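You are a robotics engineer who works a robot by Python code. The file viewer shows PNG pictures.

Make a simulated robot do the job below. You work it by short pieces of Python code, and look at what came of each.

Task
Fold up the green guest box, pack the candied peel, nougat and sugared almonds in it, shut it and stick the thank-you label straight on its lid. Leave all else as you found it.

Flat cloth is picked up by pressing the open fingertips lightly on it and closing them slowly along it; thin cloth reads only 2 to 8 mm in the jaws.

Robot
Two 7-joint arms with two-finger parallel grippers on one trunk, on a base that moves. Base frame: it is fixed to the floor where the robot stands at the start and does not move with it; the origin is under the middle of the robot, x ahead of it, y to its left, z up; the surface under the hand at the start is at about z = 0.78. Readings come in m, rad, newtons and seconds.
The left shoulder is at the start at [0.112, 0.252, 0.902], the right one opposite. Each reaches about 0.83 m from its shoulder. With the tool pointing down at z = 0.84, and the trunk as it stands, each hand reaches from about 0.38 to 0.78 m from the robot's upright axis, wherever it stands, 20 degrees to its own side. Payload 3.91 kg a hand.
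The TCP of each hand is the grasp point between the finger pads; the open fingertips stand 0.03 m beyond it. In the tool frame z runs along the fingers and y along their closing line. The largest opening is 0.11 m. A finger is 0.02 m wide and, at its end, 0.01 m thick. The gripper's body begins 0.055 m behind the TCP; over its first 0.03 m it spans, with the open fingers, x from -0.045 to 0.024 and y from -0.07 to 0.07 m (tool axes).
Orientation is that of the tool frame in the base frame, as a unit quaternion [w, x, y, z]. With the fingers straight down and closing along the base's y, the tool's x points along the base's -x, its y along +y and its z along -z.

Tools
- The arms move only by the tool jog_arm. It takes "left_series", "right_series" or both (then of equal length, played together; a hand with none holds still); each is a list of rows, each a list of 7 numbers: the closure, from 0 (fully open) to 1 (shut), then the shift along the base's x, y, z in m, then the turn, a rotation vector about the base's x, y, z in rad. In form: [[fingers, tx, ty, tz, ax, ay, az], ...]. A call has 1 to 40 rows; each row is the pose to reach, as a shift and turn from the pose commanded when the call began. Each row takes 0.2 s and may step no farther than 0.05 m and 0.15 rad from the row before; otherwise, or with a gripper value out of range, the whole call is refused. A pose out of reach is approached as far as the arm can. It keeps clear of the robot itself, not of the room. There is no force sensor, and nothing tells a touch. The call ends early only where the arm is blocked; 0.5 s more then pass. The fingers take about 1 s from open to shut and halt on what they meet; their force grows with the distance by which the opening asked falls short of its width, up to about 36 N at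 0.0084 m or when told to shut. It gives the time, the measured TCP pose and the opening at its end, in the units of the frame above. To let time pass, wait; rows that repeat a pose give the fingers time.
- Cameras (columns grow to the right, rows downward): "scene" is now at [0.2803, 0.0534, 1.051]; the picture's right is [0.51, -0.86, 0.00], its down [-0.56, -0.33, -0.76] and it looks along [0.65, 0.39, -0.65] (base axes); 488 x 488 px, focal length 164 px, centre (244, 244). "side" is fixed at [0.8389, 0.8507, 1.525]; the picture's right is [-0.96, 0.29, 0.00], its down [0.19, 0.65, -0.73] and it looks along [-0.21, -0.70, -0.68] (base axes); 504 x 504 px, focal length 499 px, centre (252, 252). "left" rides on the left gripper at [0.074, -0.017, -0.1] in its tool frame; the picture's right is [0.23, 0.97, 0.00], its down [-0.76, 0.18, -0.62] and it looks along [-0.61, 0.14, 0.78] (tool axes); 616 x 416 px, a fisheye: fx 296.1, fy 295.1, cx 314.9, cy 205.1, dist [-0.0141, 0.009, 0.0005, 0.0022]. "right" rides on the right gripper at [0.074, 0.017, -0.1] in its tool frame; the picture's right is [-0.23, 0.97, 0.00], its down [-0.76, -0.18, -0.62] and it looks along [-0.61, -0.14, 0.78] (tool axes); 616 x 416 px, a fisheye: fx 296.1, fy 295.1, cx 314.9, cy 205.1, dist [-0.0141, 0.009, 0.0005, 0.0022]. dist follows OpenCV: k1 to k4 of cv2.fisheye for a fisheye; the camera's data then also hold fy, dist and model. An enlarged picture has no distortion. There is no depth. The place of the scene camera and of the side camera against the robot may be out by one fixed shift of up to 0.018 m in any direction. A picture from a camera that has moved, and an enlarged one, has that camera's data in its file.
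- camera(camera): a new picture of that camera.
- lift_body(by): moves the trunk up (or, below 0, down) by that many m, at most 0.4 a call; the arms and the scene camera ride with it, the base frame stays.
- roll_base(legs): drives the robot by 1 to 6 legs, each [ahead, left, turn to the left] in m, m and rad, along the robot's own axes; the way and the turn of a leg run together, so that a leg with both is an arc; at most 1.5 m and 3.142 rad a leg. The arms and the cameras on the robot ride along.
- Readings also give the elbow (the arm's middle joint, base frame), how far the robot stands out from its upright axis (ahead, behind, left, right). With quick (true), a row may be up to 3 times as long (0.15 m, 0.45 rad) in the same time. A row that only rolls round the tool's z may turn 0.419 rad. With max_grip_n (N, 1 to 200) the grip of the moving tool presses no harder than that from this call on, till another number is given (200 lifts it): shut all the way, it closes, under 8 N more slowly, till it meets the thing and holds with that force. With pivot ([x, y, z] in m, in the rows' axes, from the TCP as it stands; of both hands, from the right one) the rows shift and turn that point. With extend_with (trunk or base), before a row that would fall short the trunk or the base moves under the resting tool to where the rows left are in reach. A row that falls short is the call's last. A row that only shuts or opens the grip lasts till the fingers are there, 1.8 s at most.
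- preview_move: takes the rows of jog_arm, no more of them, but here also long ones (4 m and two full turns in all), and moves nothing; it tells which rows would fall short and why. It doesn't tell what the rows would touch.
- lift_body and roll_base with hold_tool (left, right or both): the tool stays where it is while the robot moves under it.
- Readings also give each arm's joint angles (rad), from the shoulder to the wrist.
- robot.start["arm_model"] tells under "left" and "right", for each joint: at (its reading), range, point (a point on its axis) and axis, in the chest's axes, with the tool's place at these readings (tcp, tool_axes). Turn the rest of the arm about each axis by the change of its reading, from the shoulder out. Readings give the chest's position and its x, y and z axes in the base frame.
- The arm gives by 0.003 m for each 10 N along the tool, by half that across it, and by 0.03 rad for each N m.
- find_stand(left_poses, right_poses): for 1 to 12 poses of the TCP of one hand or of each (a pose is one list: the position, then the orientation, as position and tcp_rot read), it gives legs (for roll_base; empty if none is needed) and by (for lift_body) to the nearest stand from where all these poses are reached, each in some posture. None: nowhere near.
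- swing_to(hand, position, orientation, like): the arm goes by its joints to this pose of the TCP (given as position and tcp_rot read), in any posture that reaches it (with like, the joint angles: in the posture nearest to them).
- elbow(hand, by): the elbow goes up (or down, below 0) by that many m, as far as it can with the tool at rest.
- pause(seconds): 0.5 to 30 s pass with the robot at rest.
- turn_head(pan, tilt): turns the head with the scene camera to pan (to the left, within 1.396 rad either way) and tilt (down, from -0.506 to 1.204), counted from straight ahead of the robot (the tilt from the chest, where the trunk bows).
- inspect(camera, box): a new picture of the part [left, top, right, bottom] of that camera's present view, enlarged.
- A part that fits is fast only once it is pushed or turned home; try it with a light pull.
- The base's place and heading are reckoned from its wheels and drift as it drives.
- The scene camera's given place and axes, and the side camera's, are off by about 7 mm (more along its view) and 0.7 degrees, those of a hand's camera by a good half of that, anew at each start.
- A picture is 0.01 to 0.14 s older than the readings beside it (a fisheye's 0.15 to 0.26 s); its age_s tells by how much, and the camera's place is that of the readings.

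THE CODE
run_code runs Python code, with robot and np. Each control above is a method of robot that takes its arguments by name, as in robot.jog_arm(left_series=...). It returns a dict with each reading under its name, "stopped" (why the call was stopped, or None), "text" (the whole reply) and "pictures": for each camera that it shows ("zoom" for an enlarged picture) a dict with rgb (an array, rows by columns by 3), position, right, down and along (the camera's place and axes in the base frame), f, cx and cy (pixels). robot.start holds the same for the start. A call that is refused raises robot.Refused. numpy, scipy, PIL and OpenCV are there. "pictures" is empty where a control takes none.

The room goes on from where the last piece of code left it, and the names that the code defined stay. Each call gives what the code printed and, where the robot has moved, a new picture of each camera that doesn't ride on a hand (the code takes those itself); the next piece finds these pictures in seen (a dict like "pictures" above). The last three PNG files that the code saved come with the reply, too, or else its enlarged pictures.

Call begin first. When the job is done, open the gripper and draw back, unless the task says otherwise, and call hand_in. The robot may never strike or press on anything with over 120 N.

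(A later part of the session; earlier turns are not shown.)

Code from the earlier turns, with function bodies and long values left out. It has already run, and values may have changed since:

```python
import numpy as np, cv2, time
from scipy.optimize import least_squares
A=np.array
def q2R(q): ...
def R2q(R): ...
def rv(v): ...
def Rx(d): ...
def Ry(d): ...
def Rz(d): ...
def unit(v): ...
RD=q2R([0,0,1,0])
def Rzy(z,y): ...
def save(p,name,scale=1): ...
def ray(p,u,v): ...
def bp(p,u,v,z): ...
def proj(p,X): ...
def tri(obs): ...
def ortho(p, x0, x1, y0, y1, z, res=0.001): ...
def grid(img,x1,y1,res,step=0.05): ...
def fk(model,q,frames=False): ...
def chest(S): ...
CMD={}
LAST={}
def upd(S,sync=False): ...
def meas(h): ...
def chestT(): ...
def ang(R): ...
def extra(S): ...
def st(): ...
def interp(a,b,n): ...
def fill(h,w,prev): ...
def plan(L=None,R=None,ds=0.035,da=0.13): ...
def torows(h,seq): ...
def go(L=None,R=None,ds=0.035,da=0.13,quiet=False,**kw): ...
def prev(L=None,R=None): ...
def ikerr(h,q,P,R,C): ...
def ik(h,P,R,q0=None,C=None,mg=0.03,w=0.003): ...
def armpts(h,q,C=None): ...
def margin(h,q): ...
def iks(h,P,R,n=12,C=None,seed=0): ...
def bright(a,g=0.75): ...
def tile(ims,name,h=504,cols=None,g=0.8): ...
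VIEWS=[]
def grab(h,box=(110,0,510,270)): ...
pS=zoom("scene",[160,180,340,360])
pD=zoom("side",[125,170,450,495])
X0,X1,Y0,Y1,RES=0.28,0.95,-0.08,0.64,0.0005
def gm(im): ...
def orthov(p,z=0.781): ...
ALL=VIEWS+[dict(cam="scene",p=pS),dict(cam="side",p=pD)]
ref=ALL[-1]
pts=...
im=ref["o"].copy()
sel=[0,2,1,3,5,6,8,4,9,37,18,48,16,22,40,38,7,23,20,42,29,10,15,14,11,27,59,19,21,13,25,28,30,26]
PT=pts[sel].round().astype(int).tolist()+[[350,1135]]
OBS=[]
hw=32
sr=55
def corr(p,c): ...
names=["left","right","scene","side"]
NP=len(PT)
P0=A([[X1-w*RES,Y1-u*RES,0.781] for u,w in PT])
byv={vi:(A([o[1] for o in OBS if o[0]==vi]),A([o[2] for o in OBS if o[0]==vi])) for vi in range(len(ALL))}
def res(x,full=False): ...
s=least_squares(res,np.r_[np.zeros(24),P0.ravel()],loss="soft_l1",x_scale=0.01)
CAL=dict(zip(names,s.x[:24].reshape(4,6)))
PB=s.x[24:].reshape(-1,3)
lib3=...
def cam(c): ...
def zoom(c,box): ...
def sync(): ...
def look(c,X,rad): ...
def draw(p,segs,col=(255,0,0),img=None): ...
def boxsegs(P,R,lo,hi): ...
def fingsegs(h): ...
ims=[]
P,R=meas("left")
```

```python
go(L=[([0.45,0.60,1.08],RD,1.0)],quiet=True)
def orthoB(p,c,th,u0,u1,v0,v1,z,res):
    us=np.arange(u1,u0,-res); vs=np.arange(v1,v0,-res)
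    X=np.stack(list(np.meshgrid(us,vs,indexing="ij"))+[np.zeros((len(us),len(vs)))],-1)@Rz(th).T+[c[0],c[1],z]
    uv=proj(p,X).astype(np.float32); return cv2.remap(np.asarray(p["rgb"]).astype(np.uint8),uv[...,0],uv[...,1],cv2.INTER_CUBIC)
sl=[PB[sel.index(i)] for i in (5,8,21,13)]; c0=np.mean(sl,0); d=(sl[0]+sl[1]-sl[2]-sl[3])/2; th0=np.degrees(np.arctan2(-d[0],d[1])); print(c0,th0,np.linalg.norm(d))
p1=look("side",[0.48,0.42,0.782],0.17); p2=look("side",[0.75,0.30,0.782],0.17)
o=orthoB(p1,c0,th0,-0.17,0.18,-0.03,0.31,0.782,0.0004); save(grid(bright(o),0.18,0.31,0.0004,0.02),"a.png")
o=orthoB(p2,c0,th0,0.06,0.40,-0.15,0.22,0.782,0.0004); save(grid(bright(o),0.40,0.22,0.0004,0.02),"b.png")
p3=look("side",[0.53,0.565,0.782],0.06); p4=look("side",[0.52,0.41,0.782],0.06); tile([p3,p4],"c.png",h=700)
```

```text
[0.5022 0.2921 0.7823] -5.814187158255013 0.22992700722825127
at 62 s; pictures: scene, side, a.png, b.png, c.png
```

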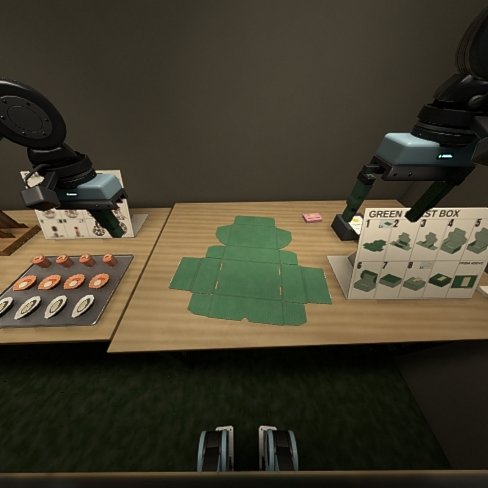

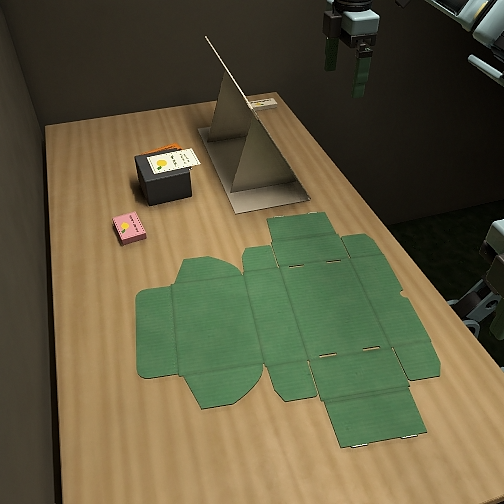

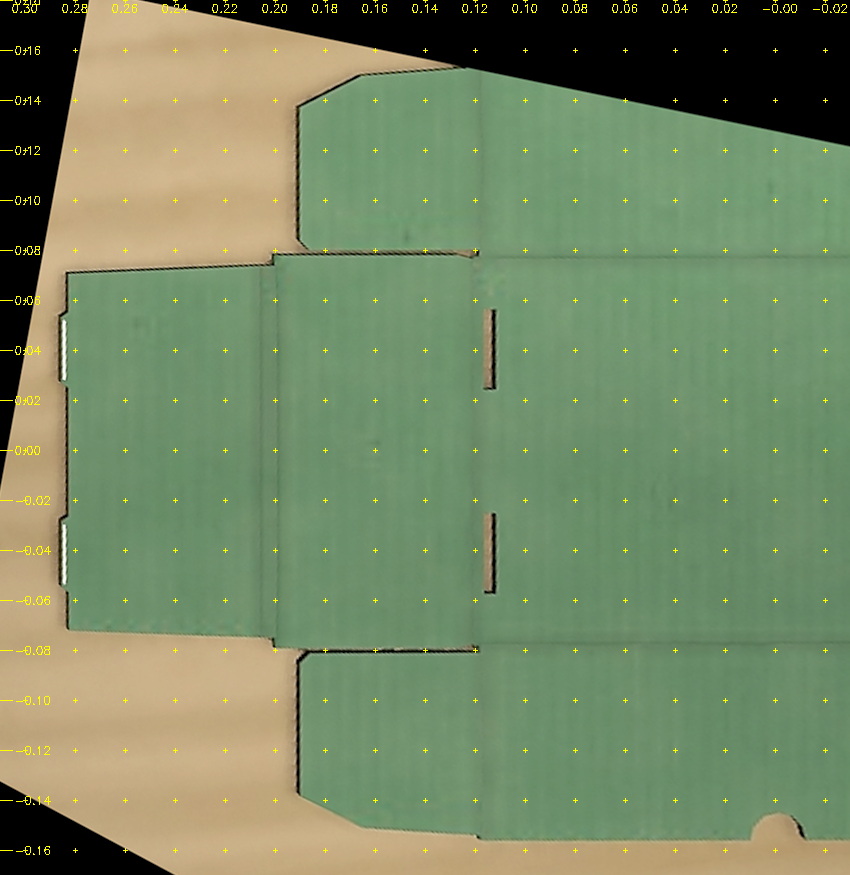

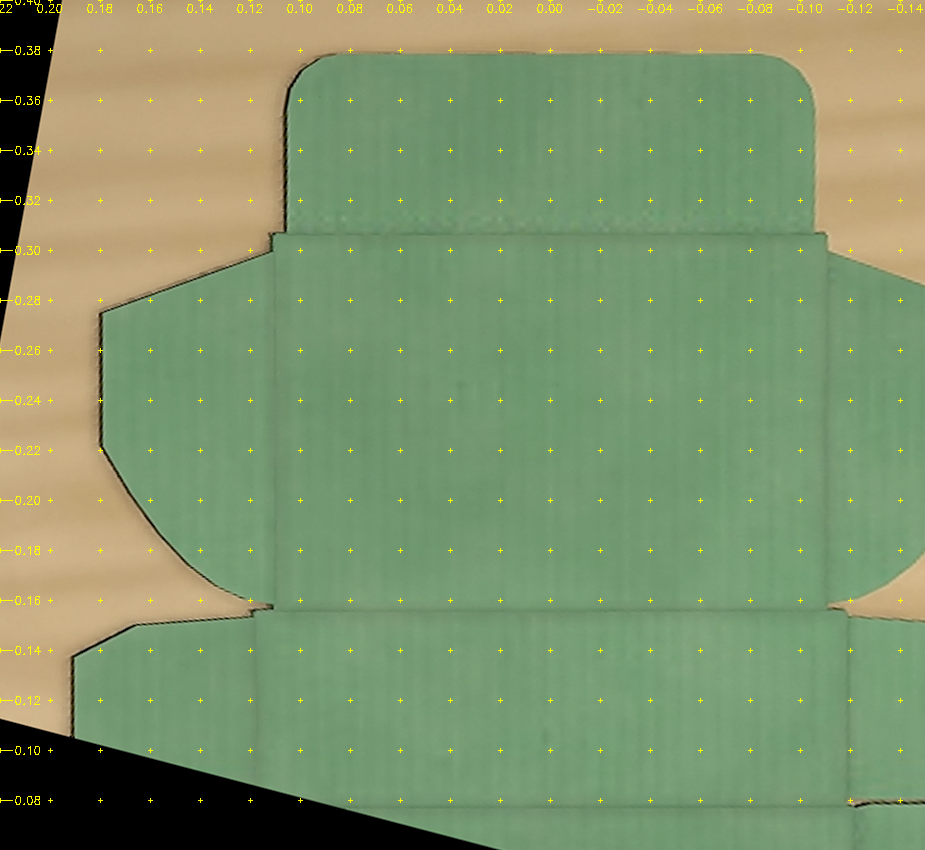

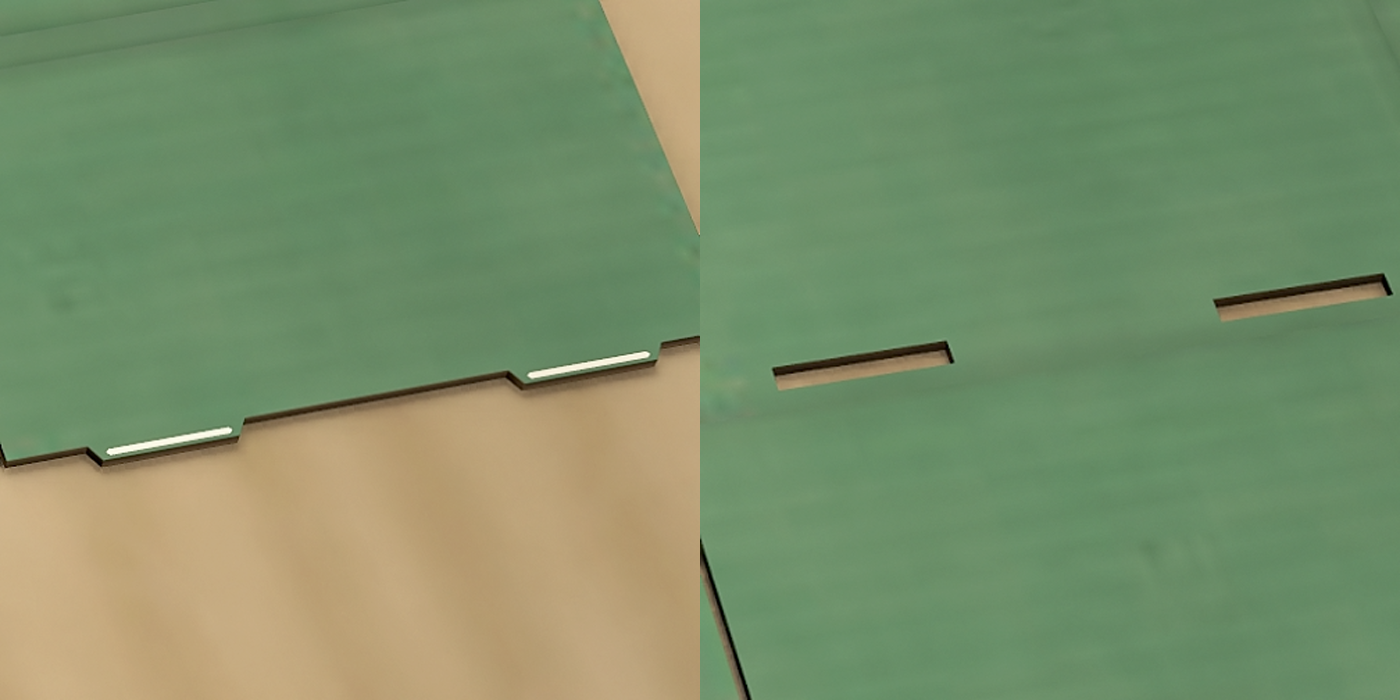

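```python
lib4=r'''
# blank model: flat coordinates (u ahead, v left); each panel: parent, hinge point, hinge axis (positive folds up), polygon
def mir(poly,su,sv): return [(su*a,sv*b) for a,b in poly]
PAN={"base":(None,None,None,[(-.0775,-.12),(.0775,-.12),(.0775,.12),(-.0775,.12)]),
"F":("base",(-.0775,0),(0,1),[(-.0775,-.118),(-.156,-.118),(-.156,.118),(-.0775,.118)]),
"B":("base",(.0775,0),(0,-1),[(.0775,-.118),(.156,-.118),(.156,.118),(.0775,.118)]),
"lid":("B",(.156,0),(0,-1),[(.156,-.1105),(.3065,-.1105),(.3065,.1105),(.156,.1105)]),
"T":("lid",(.3065,0),(0,-1),[(.3065,-.106),(.362,-.106),(.374,-.099),(.379,-.086),(.379,.086),(.374,.099),(.362,.106),(.3065,.106)])}
for n,s in (("L",1),("R",-1)):
    ear=[(.080,.118),(.080,.187),(.084,.191),(.138,.191),(.150,.166),(.154,.118)]
    PAN["eF"+n]=("F",(0,s*.118),(s,0),mir(ear,-1,s)); PAN["eB"+n]=("B",(0,s*.118),(s,0),mir(ear,1,s))
    PAN["S"+n]=("base",(0,s*.12),(s,0),mir([(-.0785,.12),(.0785,.12),(.0785,.199),(-.0785,.199)],1,s))
    PAN["r"+n]=("S"+n,(0,s*.199),(s,0),mir([(-.0745,.199),(.0745,.199),(.0745,.2055),(-.0745,.2055)],1,s))
    PAN["I"+n]=("r"+n,(0,s*.2055),(s,0),mir([(-.0745,.2055),(.0745,.2055),(.071,.283),(-.071,.283)],1,s))
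    PAN["W"+n]=("lid",(0,s*.1105),(s,0),mir([(.158,.1105),(.164,.131),(.176,.146),(.198,.165),(.222,.18),(.275,.18),(.300,.1105)],1,s))
ZT=0.7805
BOX=dict(c=A([0.5022,0.2916,ZT+0.0008]),R=Rz(-5.81)); ANG={}
def B(u,v=None,w=0.0):
    p=A(u,float) if v is None else A([u,v,w],float); return BOX["c"]+p@BOX["R"].T
def Binv(X): return (A(X)-BOX["c"])@BOX["R"]
def BR(R): return BOX["R"]@R
def pT(n,an):
    par,hp,ax,_=PAN[n]
    if par is None: return np.eye(3),np.zeros(3)
    R0,t0=pT(par,an); Ri=rv(A([ax[0],ax[1],0.])*np.radians(an.get(n,0))); p=A([hp[0],hp[1],0.])
    return R0@Ri,R0@(p-Ri@p)+t0
def pp(n,uv,an=None,w=0.0):
    R,t=pT(n,ANG if an is None else an); uv=np.atleast_2d(A(uv,float)); X=B(np.c_[uv,np.full(len(uv),w)]@R.T+t)
    return X[0] if len(X)==1 else X
def blanksegs(an=None,names=None): return [pp(n,PAN[n][3]+PAN[n][3][:1],an) for n in (names or PAN)]
def _samp(poly,d=0.006):
    poly=A(poly); out=[]
    for a,b in zip(poly,np.roll(poly,-1,0)):
        k=int(np.linalg.norm(b-a)/0.003)+1; out+=[a+(b-a)*i/k for i in range(k)]
    for u in np.arange(poly[:,0].min(),poly[:,0].max(),d):
        for v in np.arange(poly[:,1].min(),poly[:,1].max(),d):
            if cv2.pointPolygonTest((poly*1000).astype(np.float32),(u*1000,v*1000),False)>0: out.append((u,v))
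    return A(out)
SAMP={n:_samp(PAN[n][3]) for n in PAN}
def gboxes(h,o):
    o=o/2; cy=-0.019 if h=="left" else 0.019
    return {"tip+":((-.01,o,.002),(.01,o+.011,.03)),"tip-":((-.01,-o-.011,.002),(.01,-o,.03)),
    "sh+":((-.011,o,-.055),(.011,o+.017,.002)),"sh-":((-.011,-o-.017,-.055),(.011,-o,.002)),
    "body":((-.024,-max(.058,o+.02),-.112),(.024,max(.058,o+.02),-.055)),"motor":((-.046,-.022,-.112),(-.02,.022,-.058)),
    "cam":((.058,cy-.022,-.135),(.105,cy+.022,-.088)),"brk":((.02,-.012,-.145),(.085,.012,-.115)),"wrist":((-.042,-.042,-.16),(.042,.042,-.112)),"w2":((-.05,-.05,-.235),(.05,.05,-.15))}
def sdbox(X,lo,hi):
    c=(A(lo)+hi)/2; e=(A(hi)-lo)/2; q=np.abs(X-c)-e
    return np.linalg.norm(np.maximum(q,0),axis=-1)+np.minimum(q.max(-1),0)
def gpts(h,P,R,o):
    out={}
    for k,(lo,hi) in gboxes(h,o).items():
        g=[np.linspace(a,b,max(2,int((b-a)/0.012)+1)) for a,b in zip(lo,hi)]
        out[k]=np.stack(np.meshgrid(*g),-1).reshape(-1,3)@R.T+P
    return out
def clear(h,P,R,o=0.0,an=None,thr=0.008,skip=()):
    out=[]; gb=gboxes(h,o)
    for n in PAN:
        if n in skip: continue
        X=(pp(n,SAMP[n],an)-P)@R
        d={k:sdbox(X,*b).min() for k,b in gb.items()}
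        out+=[(n,k,round(float(v)*1000,1)) for k,v in d.items() if v<thr]
    for k,X in gpts(h,P,R,o).items():
        if X[:,2].min()-ZT<thr: out.append(("table",k,round(float(X[:,2].min()-ZT)*1000,1)))
    return out
def handdist(PL,RL,oL,PR,RR,oR):
    X=(np.vstack(list(gpts("left",PL,RL,oL).values()))-PR)@RR
    return min((round(float(sdbox(X,*b).min()),3),k) for k,b in gboxes("right",oR).items())
def tipat(X,R,loc=(0,0,0.03)): return A(X,float)-R@A(loc,float)
def lowtip(X,R,o=0.0):
    # TCP so that the lowest fingertip corner is at height X[2] and the tip's centre is over X[:2]
    c=A([[a,b,0.03] for a in(-.01,.01) for b in(-o/2-.01,o/2+.01)])@R.T
    P=A(X,float)-R@A([0,0,.03]); P[2]=X[2]-c[:,2].min(); return P
def over(p,an=None,names=None): return draw(p,blanksegs(an,names),img=bright(p))
'''
open("lib4.py","w").write(lib4); exec(lib4)
sync()
RL=BR(RD)
go(L=[(lowtip(B(0.03,0.07,0.08),RL),RL,1.0),(lowtip(B(0.03,0.07,0.008),RL),)]); sync()
for k in range(11):
    w=0.006-0.001*k
    go(L=[(lowtip(B(0.03,0.07,w),RL),RL)],quiet=True); P,R=meas("left")
    print(round(w,4),"cmd tip z",round(CMD["left"][0][2]-0.03,4),"meas",round(P[2]-0.03,4),LAST["chest position"])
    if P[2]-CMD["left"][0][2]>0.0025: break
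st()
```

```text
L [0.5382 0.3583 0.8204] err mm [-0.9  0.1  1.1] rot deg [-0.5 -0.1  0.3] open 0.0003 q [ 1.92  0.17 -1.96  1.16  1.67 -1.17  0.89]
R [0.4196 0.0603 1.151 ] err mm [ 0.  -0.1  0. ] rot deg [ 0.  -0.1 -0. ] open 0.11 q [ 2.55  0.85 -1.73  1.85 -1.15  1.72 -2.14]
0.006 cmd tip z 0.7873 meas 0.7862 [0.0065, 0.3008, 1.1692]
0.005 cmd tip z 0.7863 meas 0.7867 [0.0064, 0.3009, 1.1692]
0.004 cmd tip z 0.7853 meas 0.7851 [0.0064, 0.3009, 1.1692]
0.003 cmd tip z 0.7843 meas 0.7836 [0.0064, 0.3009, 1.1692]
0.002 cmd tip z 0.7833 meas 0.7836 [0.0064, 0.3009, 1.1692]
0.001 cmd tip z 0.7823 meas 0.7827 [0.0063, 0.3009, 1.1692]
0.0 cmd tip z 0.7813 meas 0.7827 [0.0061, 0.3009, 1.1693]
-0.001 cmd tip z 0.7803 meas 0.7827 [0.0059, 0.301, 1.1693]
-0.002 cmd tip z 0.7793 meas 0.7826 [0.0069, 0.3023, 1.1689]
L [0.54   0.3582 0.8126] err mm [ 0.9 -0.   3.3] rot deg [ 0.1 -0.1 -0.1] open 0.0003 q [ 1.91  0.15 -1.96  1.13  1.66 -1.17  0.87]
R [0.4187 0.0602 1.1507] err mm [-0.9 -0.1 -0.3] rot deg [0. 0. 0.] open 0.11 q [ 2.55  0.85 -1.73  1.85 -1.15  1.72 -2.14]
at 71 s; pictures: scene, side
```

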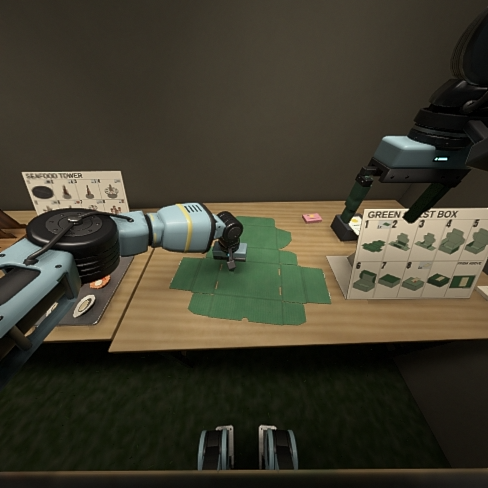

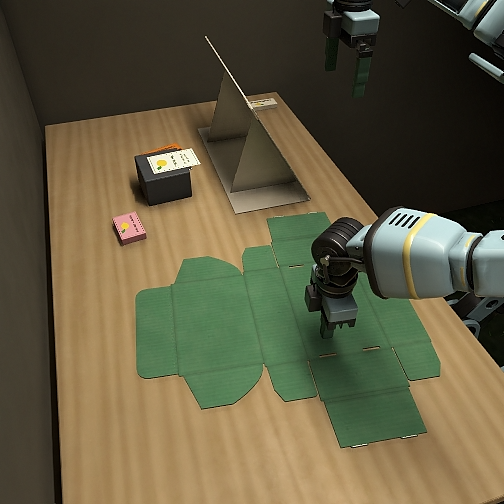

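```python
ZT=0.7812; BOX["c"][2]=0.782
go(L=[(lowtip(B(0.03,0.07,0.02),RL),RL)],quiet=True); sync()
RL=BR(Rx(-20)@RD)
go(L=[(lowtip(B(0.03,0.08,0.02),RL),RL),(lowtip(B(0.03,0.08,0.004),RL),RL)],quiet=True); sync()
go(L=[(lowtip(B(0.03,0.08,-0.003),RL),RL)],ds=0.004)
RR=BR(RD)
go(R=[(lowtip(B(-0.17,-0.12,0.2),RR),RR,1.0),(lowtip(B(-0.172,-0.06,0.05),RR),RR,1.0),(lowtip(B(-0.172,-0.06,0.005),RR),RR,1.0)])
upd(robot.pause(seconds=0.5)); CMD["right"]=meas("right")
go(R=[(lowtip(B(-0.172,-0.06,-0.0015),RR),RR)],ds=0.003); print(Binv(meas("right")[0]))
P=meas("right")[0]-[0,0,0.03]
tile([over(look("right",P,0.04)),over(look("side",P,0.06)),over(look("scene",P,0.06))],"a.png",h=560,g=1)
```

```text
L [0.5395 0.3789 0.815 ] err mm [-1.7  0.5  4.4] rot deg [ 0.  -0.2 -0.1] open 0.0003 q [ 1.81  0.38 -1.8   1.22  1.8  -1.    0.64]
R [0.4191 0.0601 1.15  ] err mm [ 0.1 -0.1 -0.6] rot deg [0. 0. 0.] open 0.11 q [ 2.55  0.85 -1.73  1.85 -1.15  1.72 -2.14]
L [0.5395 0.3789 0.8148] err mm [-1.7  0.5  4.2] rot deg [ 0.  -0.2  0. ] open 0.0003 q [ 1.82  0.37 -1.81  1.22  1.8  -1.    0.64]
R [0.3257 0.2489 0.8156] err mm [ 0.7 -0.4 -1.4] rot deg [-0.4 -0.2 -0. ] open 0.0003 q [ 2.    0.3  -2.08  2.02 -1.8   1.13 -1.26]
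L [0.5395 0.3789 0.8148] err mm [-1.7  0.5  4.2] rot deg [ 0.  -0.2  0. ] open 0.0003 q [ 1.82  0.37 -1.81  1.22  1.8  -1.    0.64]
R [0.3253 0.2507 0.8117] err mm [0.3 1.4 1.2] rot deg [ 0.   0.2 -0.1] open 0.0003 q [ 1.99  0.3  -2.08  2.01 -1.81  1.11 -1.27]
[-0.1719 -0.0586  0.0297]
at 79 s; pictures: scene, side, a.png
```

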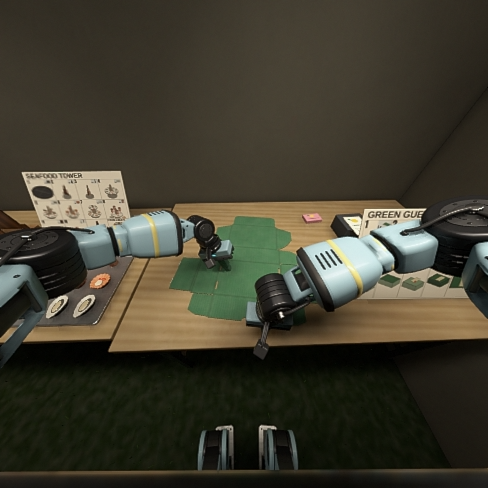

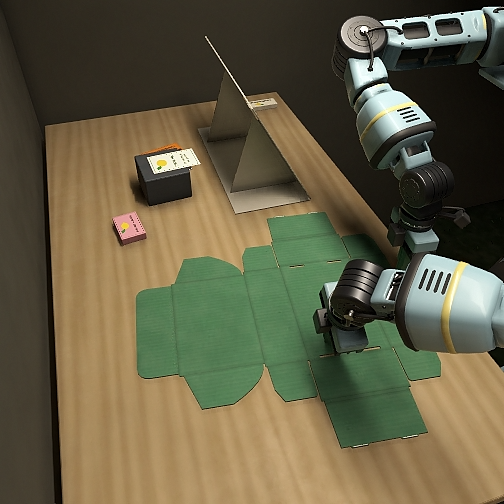

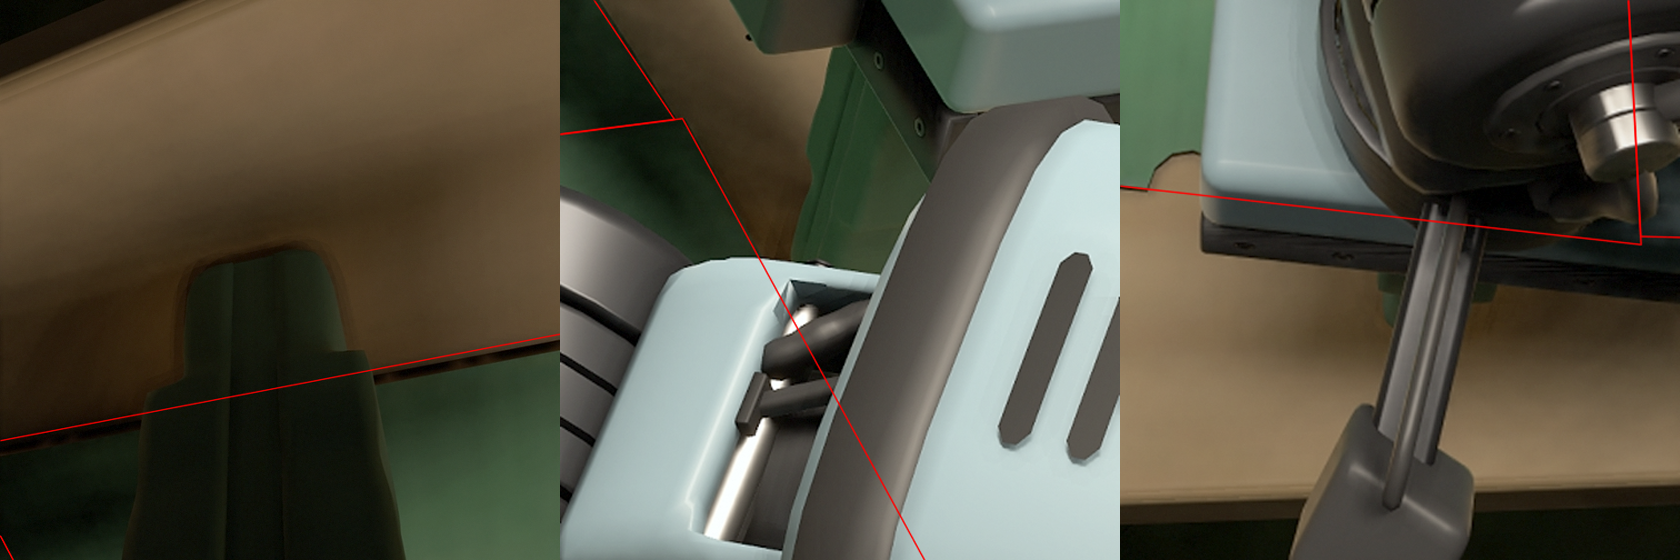

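```python
for u in (-0.167,-0.165,-0.1635):
    go(R=[(lowtip(B(u,-0.06,-0.0015),RR),RR)],ds=0.003,quiet=True); print(u,Binv(meas("right")[0]),Binv(meas("left")[0]))
W=[]
for a in (3,6,10,15):
    r=0.0785-0.0025; W.append((lowtip(B(-0.0775-r*np.cos(np.radians(a))-0.01,-0.06,-0.0015+r*np.sin(np.radians(a))),RR),RR))
go(R=W); print(Binv(meas("right")[0]))
P=meas("right")[0]-[0,0,0.03]
tile([over(look("right",P,0.06)),over(look("left",P,0.08)),over(look("scene",B(-0.12,0.12,0),0.1))],"a.png",h=560,g=1)
```

```text
-0.167 [-0.168  -0.0595  0.0305] [0.0283 0.0906 0.0327]
-0.165 [-0.1662 -0.0595  0.0291] [0.0283 0.0906 0.0328]
-0.1635 [-0.1636 -0.0591  0.0287] [0.0284 0.0905 0.0328]
L [0.5398 0.3787 0.8148] err mm [-1.4  0.3  4.2] rot deg [-0.1 -0.3 -0.1] open 0.0003 q [ 1.82  0.37 -1.81  1.22  1.8  -1.    0.64]
R [0.3376 0.2489 0.8305] err mm [1.6 0.7 0.3] rot deg [ 0.   0.2 -0.1] open 0.0003 q [ 2.02  0.32 -2.05  2.   -1.75  1.13 -1.32]
[-0.1594 -0.0591  0.0485]
at 82 s; pictures: scene, side, a.png
```

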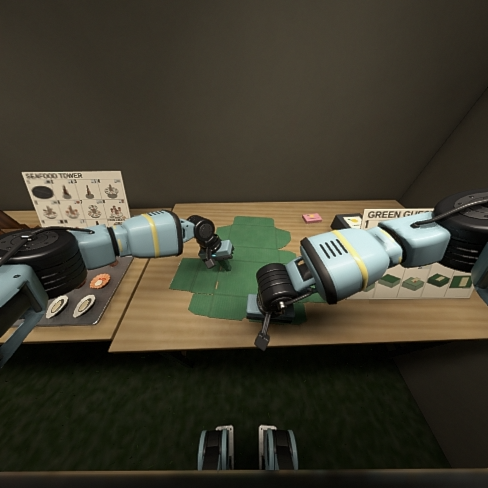

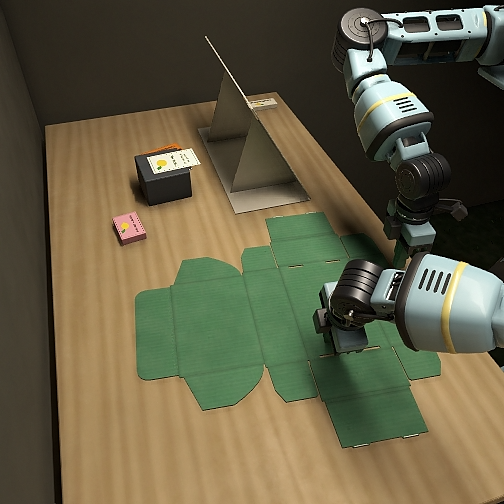

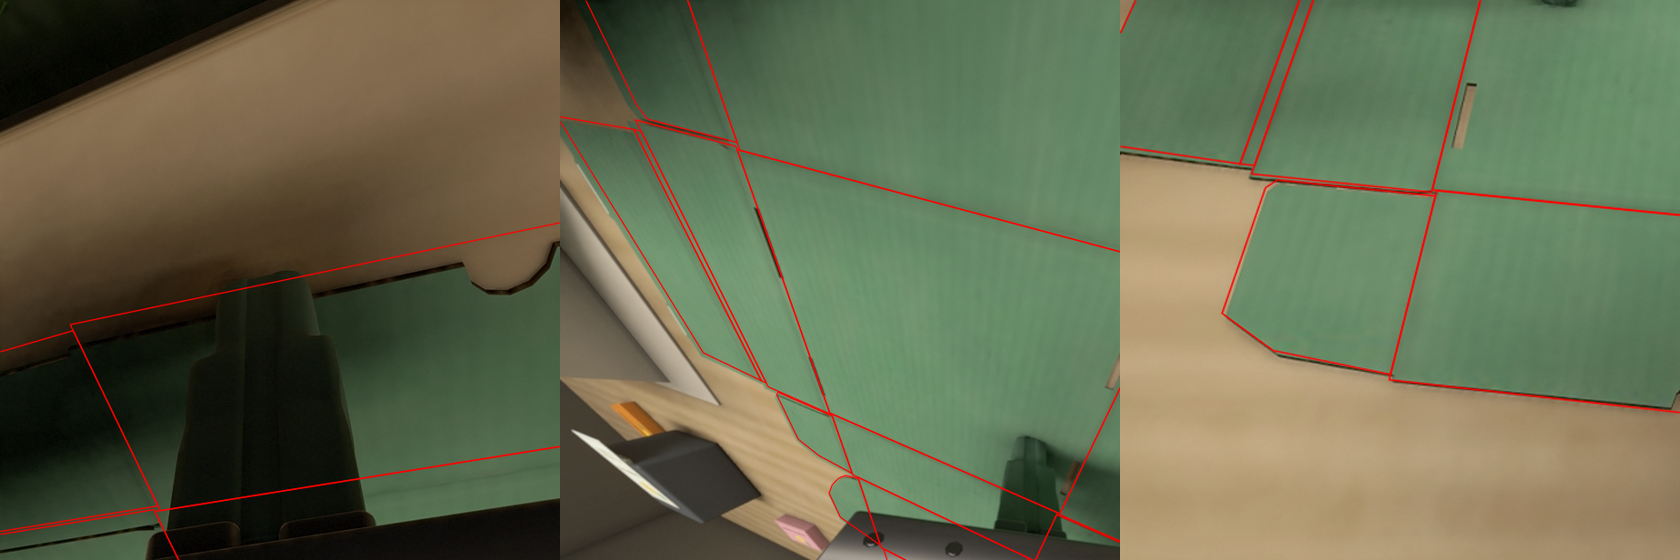

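```python
lib5=r'''
def resync(h):
    upd(robot.pause(seconds=0.5)); CMD[h]=meas(h)
def edgefit(ps,names,keys=(),an=None,pose=True,win=0.006,show=False,segs=None):
    # fit box pose (and crease angles) to green/not-green silhouette edges
    an=dict(ANG if an is None else an); c0_,R0_=BOX["c"].copy(),BOX["R"].copy()
    E=[]
    for n,a,b in (segs or OUTL):
        if n not in names: continue
        a,b=A(a),A(b); L=np.linalg.norm(b-a); k=max(int(L/0.008),2); nn=unit([(b-a)[1],-(b-a)[0]])
        if (a-np.mean(PAN[n][3],0))@nn<0: nn=-nn
        E+=[(n,a+(b-a)*(i+.5)/k,nn) for i in range(k)]
    def setx(x):
        if pose: BOX["c"]=c0_+[x[0],x[1],0]; BOX["R"]=Rz(x[2]*300)@R0_
        d=dict(an)
        for i,k in enumerate(keys): d[k]=an.get(k,0)+x[3+i]*600
        return d
    def pts_(d,off=0):
        out=np.zeros((len(E),3))
        for n in set(e[0] for e in E):
            ii=[i for i,e in enumerate(E) if e[0]==n]; out[ii]=pp(n,[E[i][1]+off*E[i][2] for i in ii],d)
        return out
    x=np.zeros(3+len(keys)); G=[cv2.GaussianBlur(gm(p["rgb"]),(0,0),1.0) for p in ps]
    for it,wn in enumerate((win,win/2,0.003)):
        d=setx(x); X=pts_(d); X2=pts_(d,0.001); M=[]
        for p,g in zip(ps,G):
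            uv=proj(p,X); nv=proj(p,X2)-uv; ts=np.linspace(-wn,wn,41)*1000; H,W=g.shape
            for i in range(len(E)):
                q=(uv[i]+ts[:,None]*nv[i]).astype(np.float32)
                if q.min()<1 or q[:,0].max()>W-2 or q[:,1].max()>H-2: continue
                s=cv2.remap(g,q[None,:,0],q[None,:,1],cv2.INTER_LINEAR)[0]; br=cv2.remap(p["rgb"].max(-1).astype(np.float32),q[None,:,0],q[None,:,1],cv2.INTER_LINEAR)[0]
                if s[:3].mean()<0.7 or s[-3:].mean()>0.25 or br[:3].mean()<45: continue
                j=np.argmax(s<0.5); t=ts[j-1]+(ts[j]-ts[j-1])*(s[j-1]-.5)/(s[j-1]-s[j]+1e-9)
                M.append((ps.index(p) if False else [id(k) for k in ps].index(id(p)),i,uv[i]+t*nv[i],nv[i]/(nv[i]@nv[i])))
        def f(x):
            X=pts_(setx(x)); U=[proj(p,X) for p in ps]
            return np.r_[[(U[k][i]-t)@nv for k,i,t,nv in M],x*20]
        s=least_squares(f,x,loss="soft_l1",f_scale=0.7,x_scale=0.001); x=s.x
    d=setx(x); print("fit n",len(M),"med mm",round(float(np.median(np.abs(s.fun))),2),"c",BOX["c"],"yaw",round(yaw(),2),{k:round(d[k],1) for k in keys}); return d
def yaw(): return float(np.degrees(np.arctan2(BOX["R"][1,0],BOX["R"][0,0])))
OUTL=[("F",(-.156,-.11),(-.156,-.02)),("F",(-.156,.02),(-.156,.11)),("T",(.379,-.08),(.379,.08))]
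for n,s in (("L",1),("R",-1)):
    OUTL+=[(k,(a[0],s*a[1]),(b[0],s*b[1])) for k,a,b in [("eF"+n,(-.088,.191),(-.135,.191)),("eB"+n,(.088,.191),(.135,.191)),("eF"+n,(-.1505,.162),(-.1535,.124)),("eB"+n,(.1505,.162),(.1535,.124)),
     ("I"+n,(.0745,.21),(.071,.28)),("I"+n,(-.0745,.21),(-.071,.28)),("I"+n,(-.02,.283),(.02,.283)),("W"+n,(.226,.18),(.272,.18)),("W"+n,(.277,.1745),(.297,.119)),("T",(.312,.106),(.358,.106))]]
def views(rad=0.3,X=None): 
    X=B(0.05,0,0) if X is None else X
    return [look("scene",X,rad),look("side",X,rad)]
'''
open("lib5.py","w").write(lib5); exec(lib5)
resync("right")
go(R=[(lowtip(B(-0.18,-0.06,0.04),RR),RR)],L=[(CMD["left"][0]+[0,0,0.04],)],quiet=True)
go(R=[(lowtip(B(-0.18,-0.15,0.15),RR),RR)],L=[(lowtip(B(0.02,0.08,0.06),RL),BR(Rx(-25)@Rz(-90)@RD),0.25)],quiet=True); sync()
ps=views(); edgefit(ps,list(PAN),win=0.01); tile([over(p) for p in ps],"a.png",h=700,g=1)
```

```text
fit n 178 med mm 0.35 c [0.5026 0.2915 0.782 ] yaw -5.1 {}
at 86 s; pictures: scene, side, a.png
```

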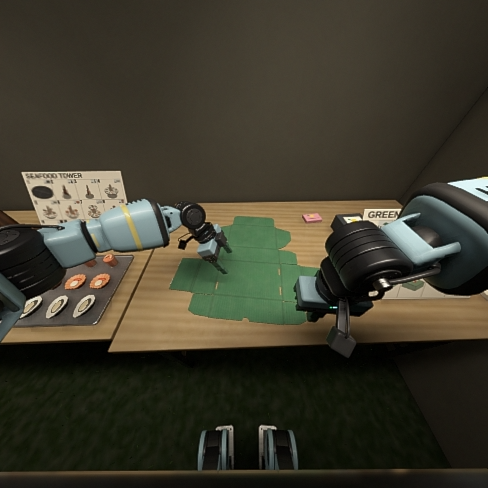

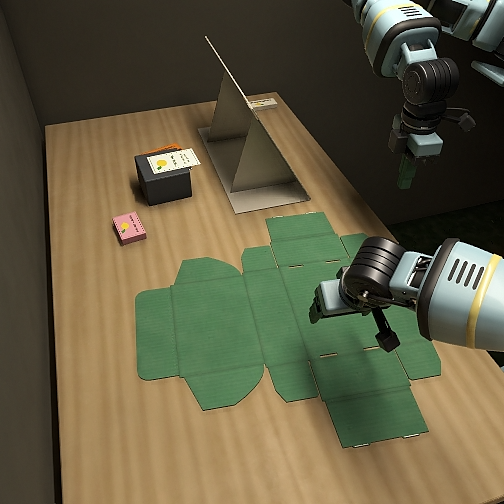

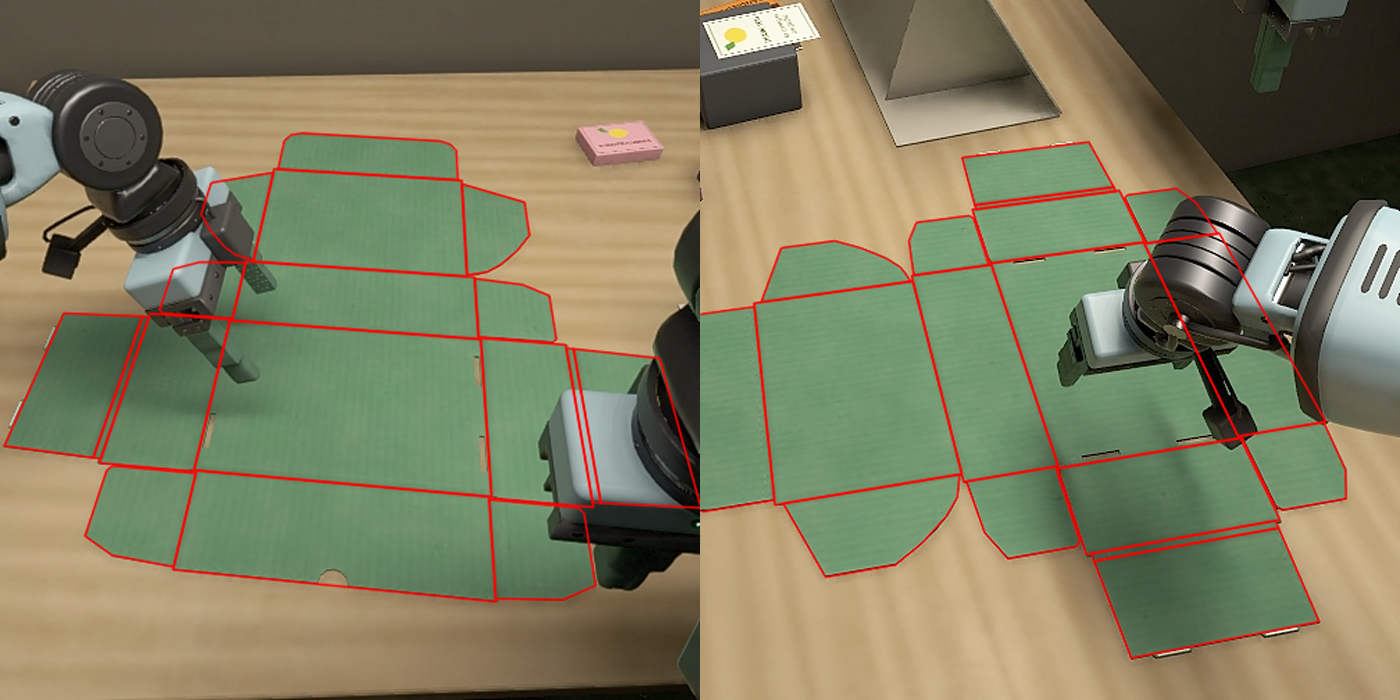

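```python
RL=BR(Rx(-30)@Rz(-90)@RD); RR=BR(RD)
go(L=[(lowtip(B(0.025,0.03,0.03),RL,0.0825),RL),(lowtip(B(0.025,0.03,0.004),RL,0.0825),RL)],quiet=True); sync()
go(L=[(lowtip(B(0.025,0.03,-0.005),RL,0.0825),RL)],ds=0.004,quiet=True)
go(R=[(lowtip(B(-0.172,-0.035,0.05),RR),RR,1.0),(lowtip(B(-0.172,-0.035,0.005),RR),RR,1.0)],quiet=True); resync("right")
go(R=[(lowtip(B(-0.172,-0.035,-0.0015),RR),RR)],ds=0.003)
for u in (-0.167,-0.165,-0.1635):
    go(R=[(lowtip(B(u,-0.035,-0.0015),RR),RR)],ds=0.003,quiet=True); print(u,Binv(meas("right")[0]),Binv(meas("left")[0]))
W=[]
for a in (3,6,10,15):
    r=0.0785-0.0025; W.append((lowtip(B(-0.0775-r*np.cos(np.radians(a))-0.01,-0.035,-0.0015+r*np.sin(np.radians(a))),RR),RR))
go(R=W); print(Binv(meas("right")[0]))
P=meas("right")[0]-[0,0,0.03]
tile([over(look("right",P,0.06)),over(look("left",P,0.08)),over(look("scene",B(-0.12,0.12,0),0.1))],"a.png",h=560,g=1)
```

```text
L [0.5328 0.3347 0.8138] err mm [1.3 0.6 5.8] rot deg [-0.5  0.1 -0.2] open 0.0818 q [ 1.7   0.36 -1.64  1.2   1.81 -0.96 -0.97]
R [0.3286 0.2728 0.8109] err mm [0.4 0.8 0.4] rot deg [-0.1 -0.1  0.2] open 0.0003 q [ 1.99  0.23 -2.07  1.95 -1.78  1.11 -1.28]
-0.167 [-0.1674 -0.0345  0.0291] [0.0263 0.0457 0.0318]
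-0.165 [-0.1652 -0.0346  0.0286] [0.0264 0.0457 0.0318]
-0.1635 [-0.1649 -0.0347  0.0287] [0.0264 0.0457 0.0318]
L [0.5331 0.3348 0.8138] err mm [1.6 0.7 5.8] rot deg [-0.5 -0.  -0. ] open 0.0818 q [ 1.7   0.36 -1.64  1.2   1.81 -0.96 -0.97]
R [0.3402 0.271  0.8304] err mm [1.  0.  0.2] rot deg [-0.2  0.1 -0.3] open 0.0003 q [ 2.02  0.25 -2.04  1.95 -1.72  1.14 -1.32]
[-0.1599 -0.0349  0.0484]
at 96 s; pictures: scene, side, a.png
```

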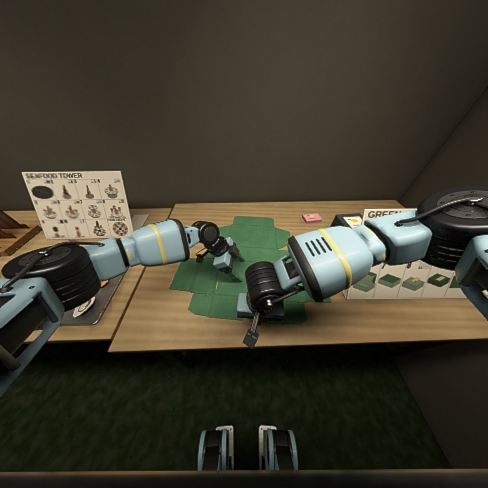

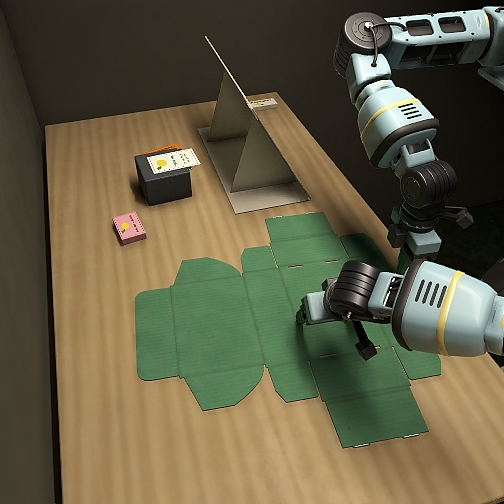

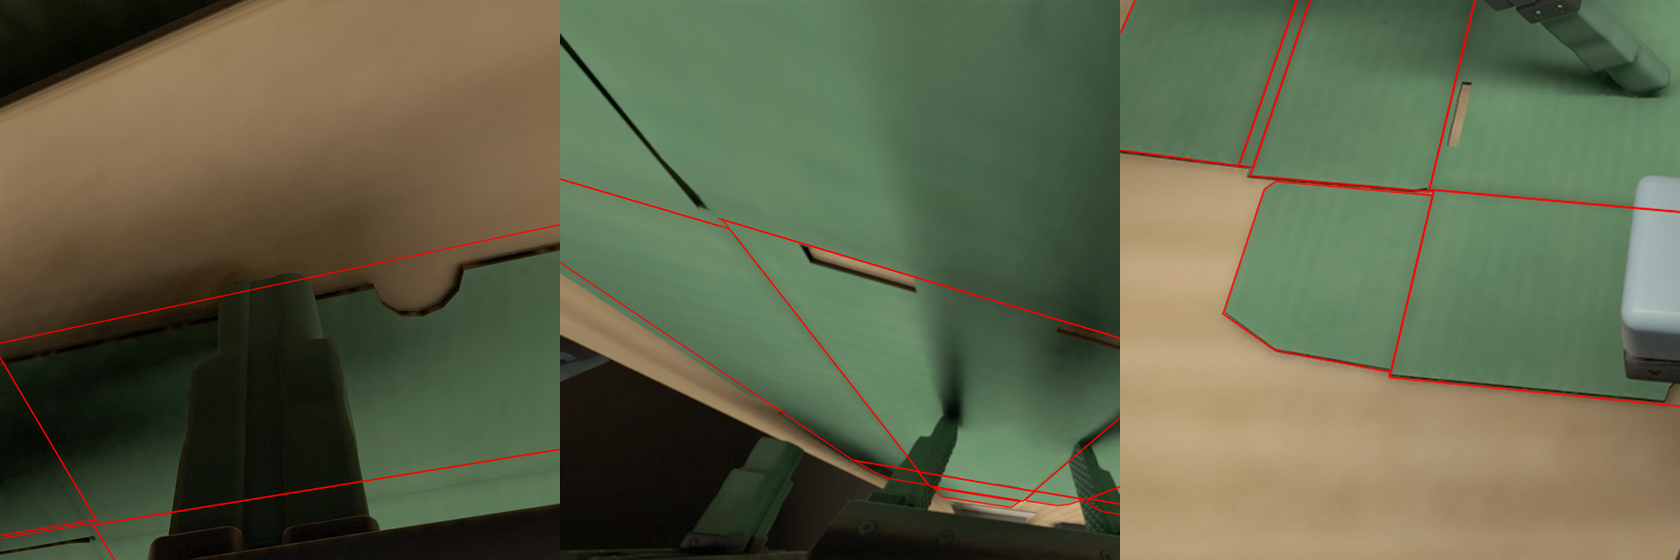

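```python
go(R=[(lowtip(B(-0.172,-0.035,0.01),RR),RR)],quiet=True); resync("right")
go(R=[(lowtip(B(-0.172,-0.035,-0.002),RR),RR)],ds=0.003)
ims=[]; X=B(-0.156,-0.035,0.005)
for u,w in ((-0.166,-0.002),(-0.163,-0.002),(-0.162,-0.001),(-0.162,0.001),(-0.162,0.003),(-0.162,0.006)):
    go(R=[(lowtip(B(u,-0.035,w),RR),RR)],ds=0.003,quiet=True); print(u,w,Binv(meas("right")[0])-[0,0,.03],Binv(meas("left")[0]))
    ims.append(look("left",X,0.025))
tile(ims,"a.png",h=500,cols=3,g=0.6)
```

```text
L [0.5331 0.3347 0.8138] err mm [1.6 0.6 5.8] rot deg [-0.5 -0.  -0. ] open 0.0818 q [ 1.7   0.36 -1.64  1.21  1.81 -0.96 -0.96]
R [0.3298 0.2711 0.8103] err mm [ 1.6 -0.9  0.3] rot deg [0.2 0.2 0.2] open 0.0003 q [ 2.    0.23 -2.08  1.95 -1.77  1.1  -1.28]
-0.166 -0.002 [-0.1681 -0.0355 -0.0013] [0.0265 0.0457 0.0318]
-0.163 -0.002 [-0.1644 -0.0344 -0.0026] [0.0265 0.0458 0.0318]
-0.162 -0.001 [-0.1643 -0.0344 -0.0026] [0.0265 0.0457 0.0318]
-0.162 0.001 [-0.1626 -0.0356 -0.0004] [0.0258 0.0456 0.0316]
-0.162 0.003 [-0.1634 -0.0342  0.0003] [0.026  0.0456 0.0315]
-0.162 0.006 [-0.1625 -0.0356  0.0054] [0.026  0.0456 0.0315]
at 102 s; pictures: scene, side, a.png
```

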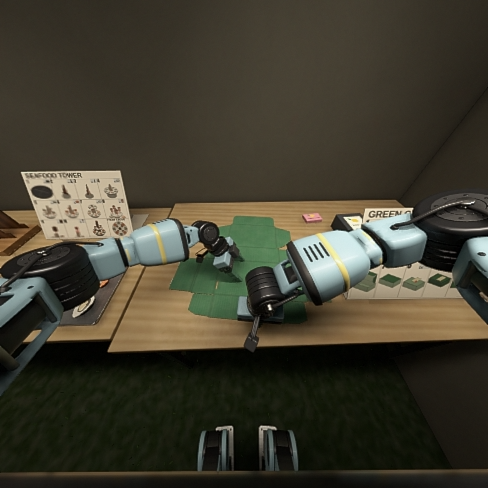

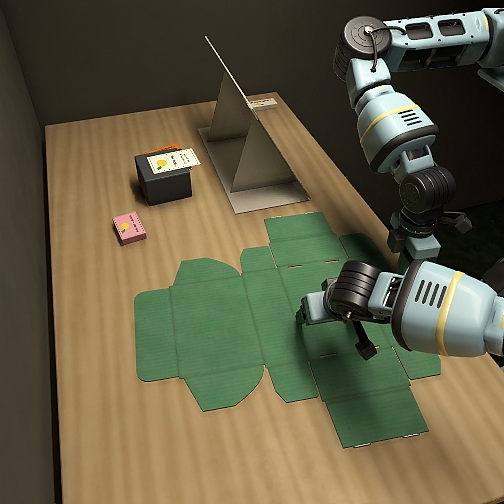

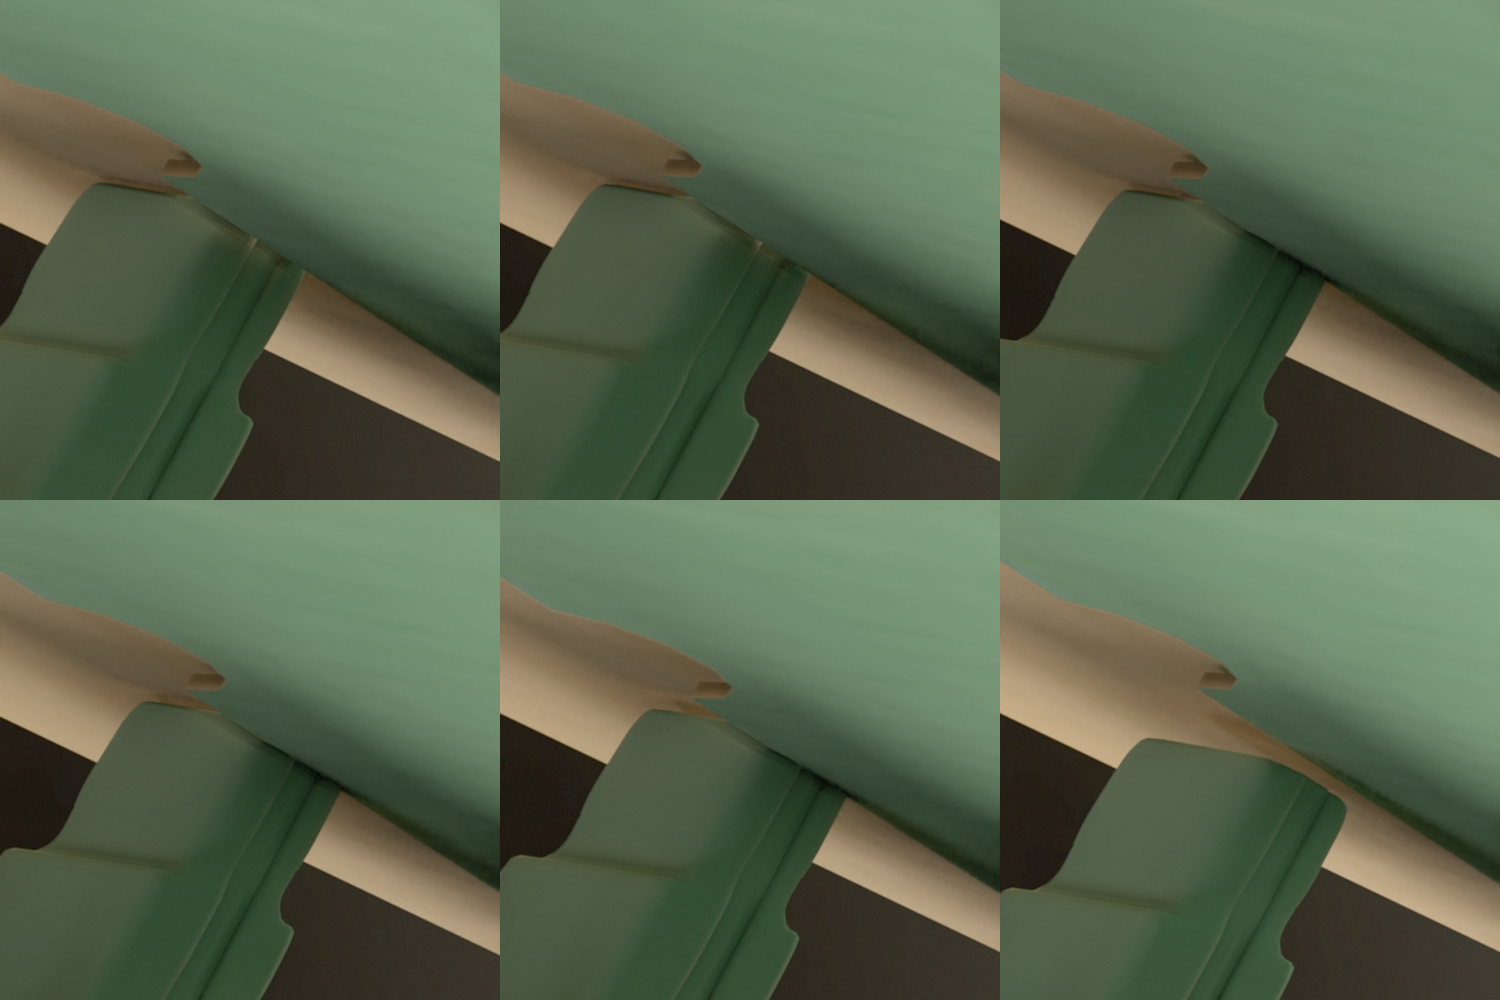

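```python
go(R=[(lowtip(B(-0.175,-0.035,0.01),RR),RR),(lowtip(B(-0.175,0.027,0.01),RR),RR)],quiet=True); resync("right")
ps=views(); edgefit(ps,list(PAN),win=0.008); RR=BR(RD)
print(Binv(meas("left")[0]+meas("left")[1]@[0,0,.03]))
go(R=[(lowtip(B(-0.171,0.03,-0.0025),RR),RR)],ds=0.003)
ims=[]; X=B(-0.156,0.03,0.005)
for u,w in ((-0.166,-0.0025),(-0.163,-0.0025),(-0.163,0.001),(-0.163,0.004),(-0.1625,0.008),(-0.162,0.012)):
    go(R=[(lowtip(B(u,0.03,w),RR),RR)],ds=0.003,quiet=True); print(u,w,Binv(meas("right")[0])-[0,0,.03],Binv(meas("left")[0]))
    ims.append(look("left",X,0.025))
tile(ims,"a.png",h=400,cols=3,g=0.6)
```

```text
fit n 143 med mm 0.32 c [0.5039 0.2911 0.782 ] yaw -4.7 {}
[0.0249 0.0305 0.0056]
L [0.5325 0.3346 0.8135] err mm [1.  0.5 5.5] rot deg [-0.5 -0.   0.2] open 0.0818 q [ 1.7   0.36 -1.64  1.21  1.81 -0.96 -0.96]
R [0.3354 0.3337 0.8095] err mm [-0.6 -1.3 -0. ] rot deg [-0.2  0.   0. ] open 0.0003 q [ 1.96  0.06 -2.02  1.77 -1.71  1.15 -1.3 ]
-0.166 -0.0025 [-0.1652  0.0301 -0.0007] [0.0249 0.0457 0.0315]
-0.163 -0.0025 [-0.1645  0.0307 -0.0031] [0.0249 0.0457 0.0315]
-0.163 0.001 [-0.1652  0.0293  0.0014] [0.0249 0.0457 0.0315]
-0.163 0.004 [-0.163   0.0292  0.0037] [0.0249 0.0457 0.0315]
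-0.1625 0.008 [-0.1627  0.0294  0.009 ] [0.0249 0.0457 0.0315]
-0.162 0.012 [-0.1621  0.0292  0.0113] [0.0249 0.0457 0.0315]
at 110 s; pictures: scene, side, a.png
```

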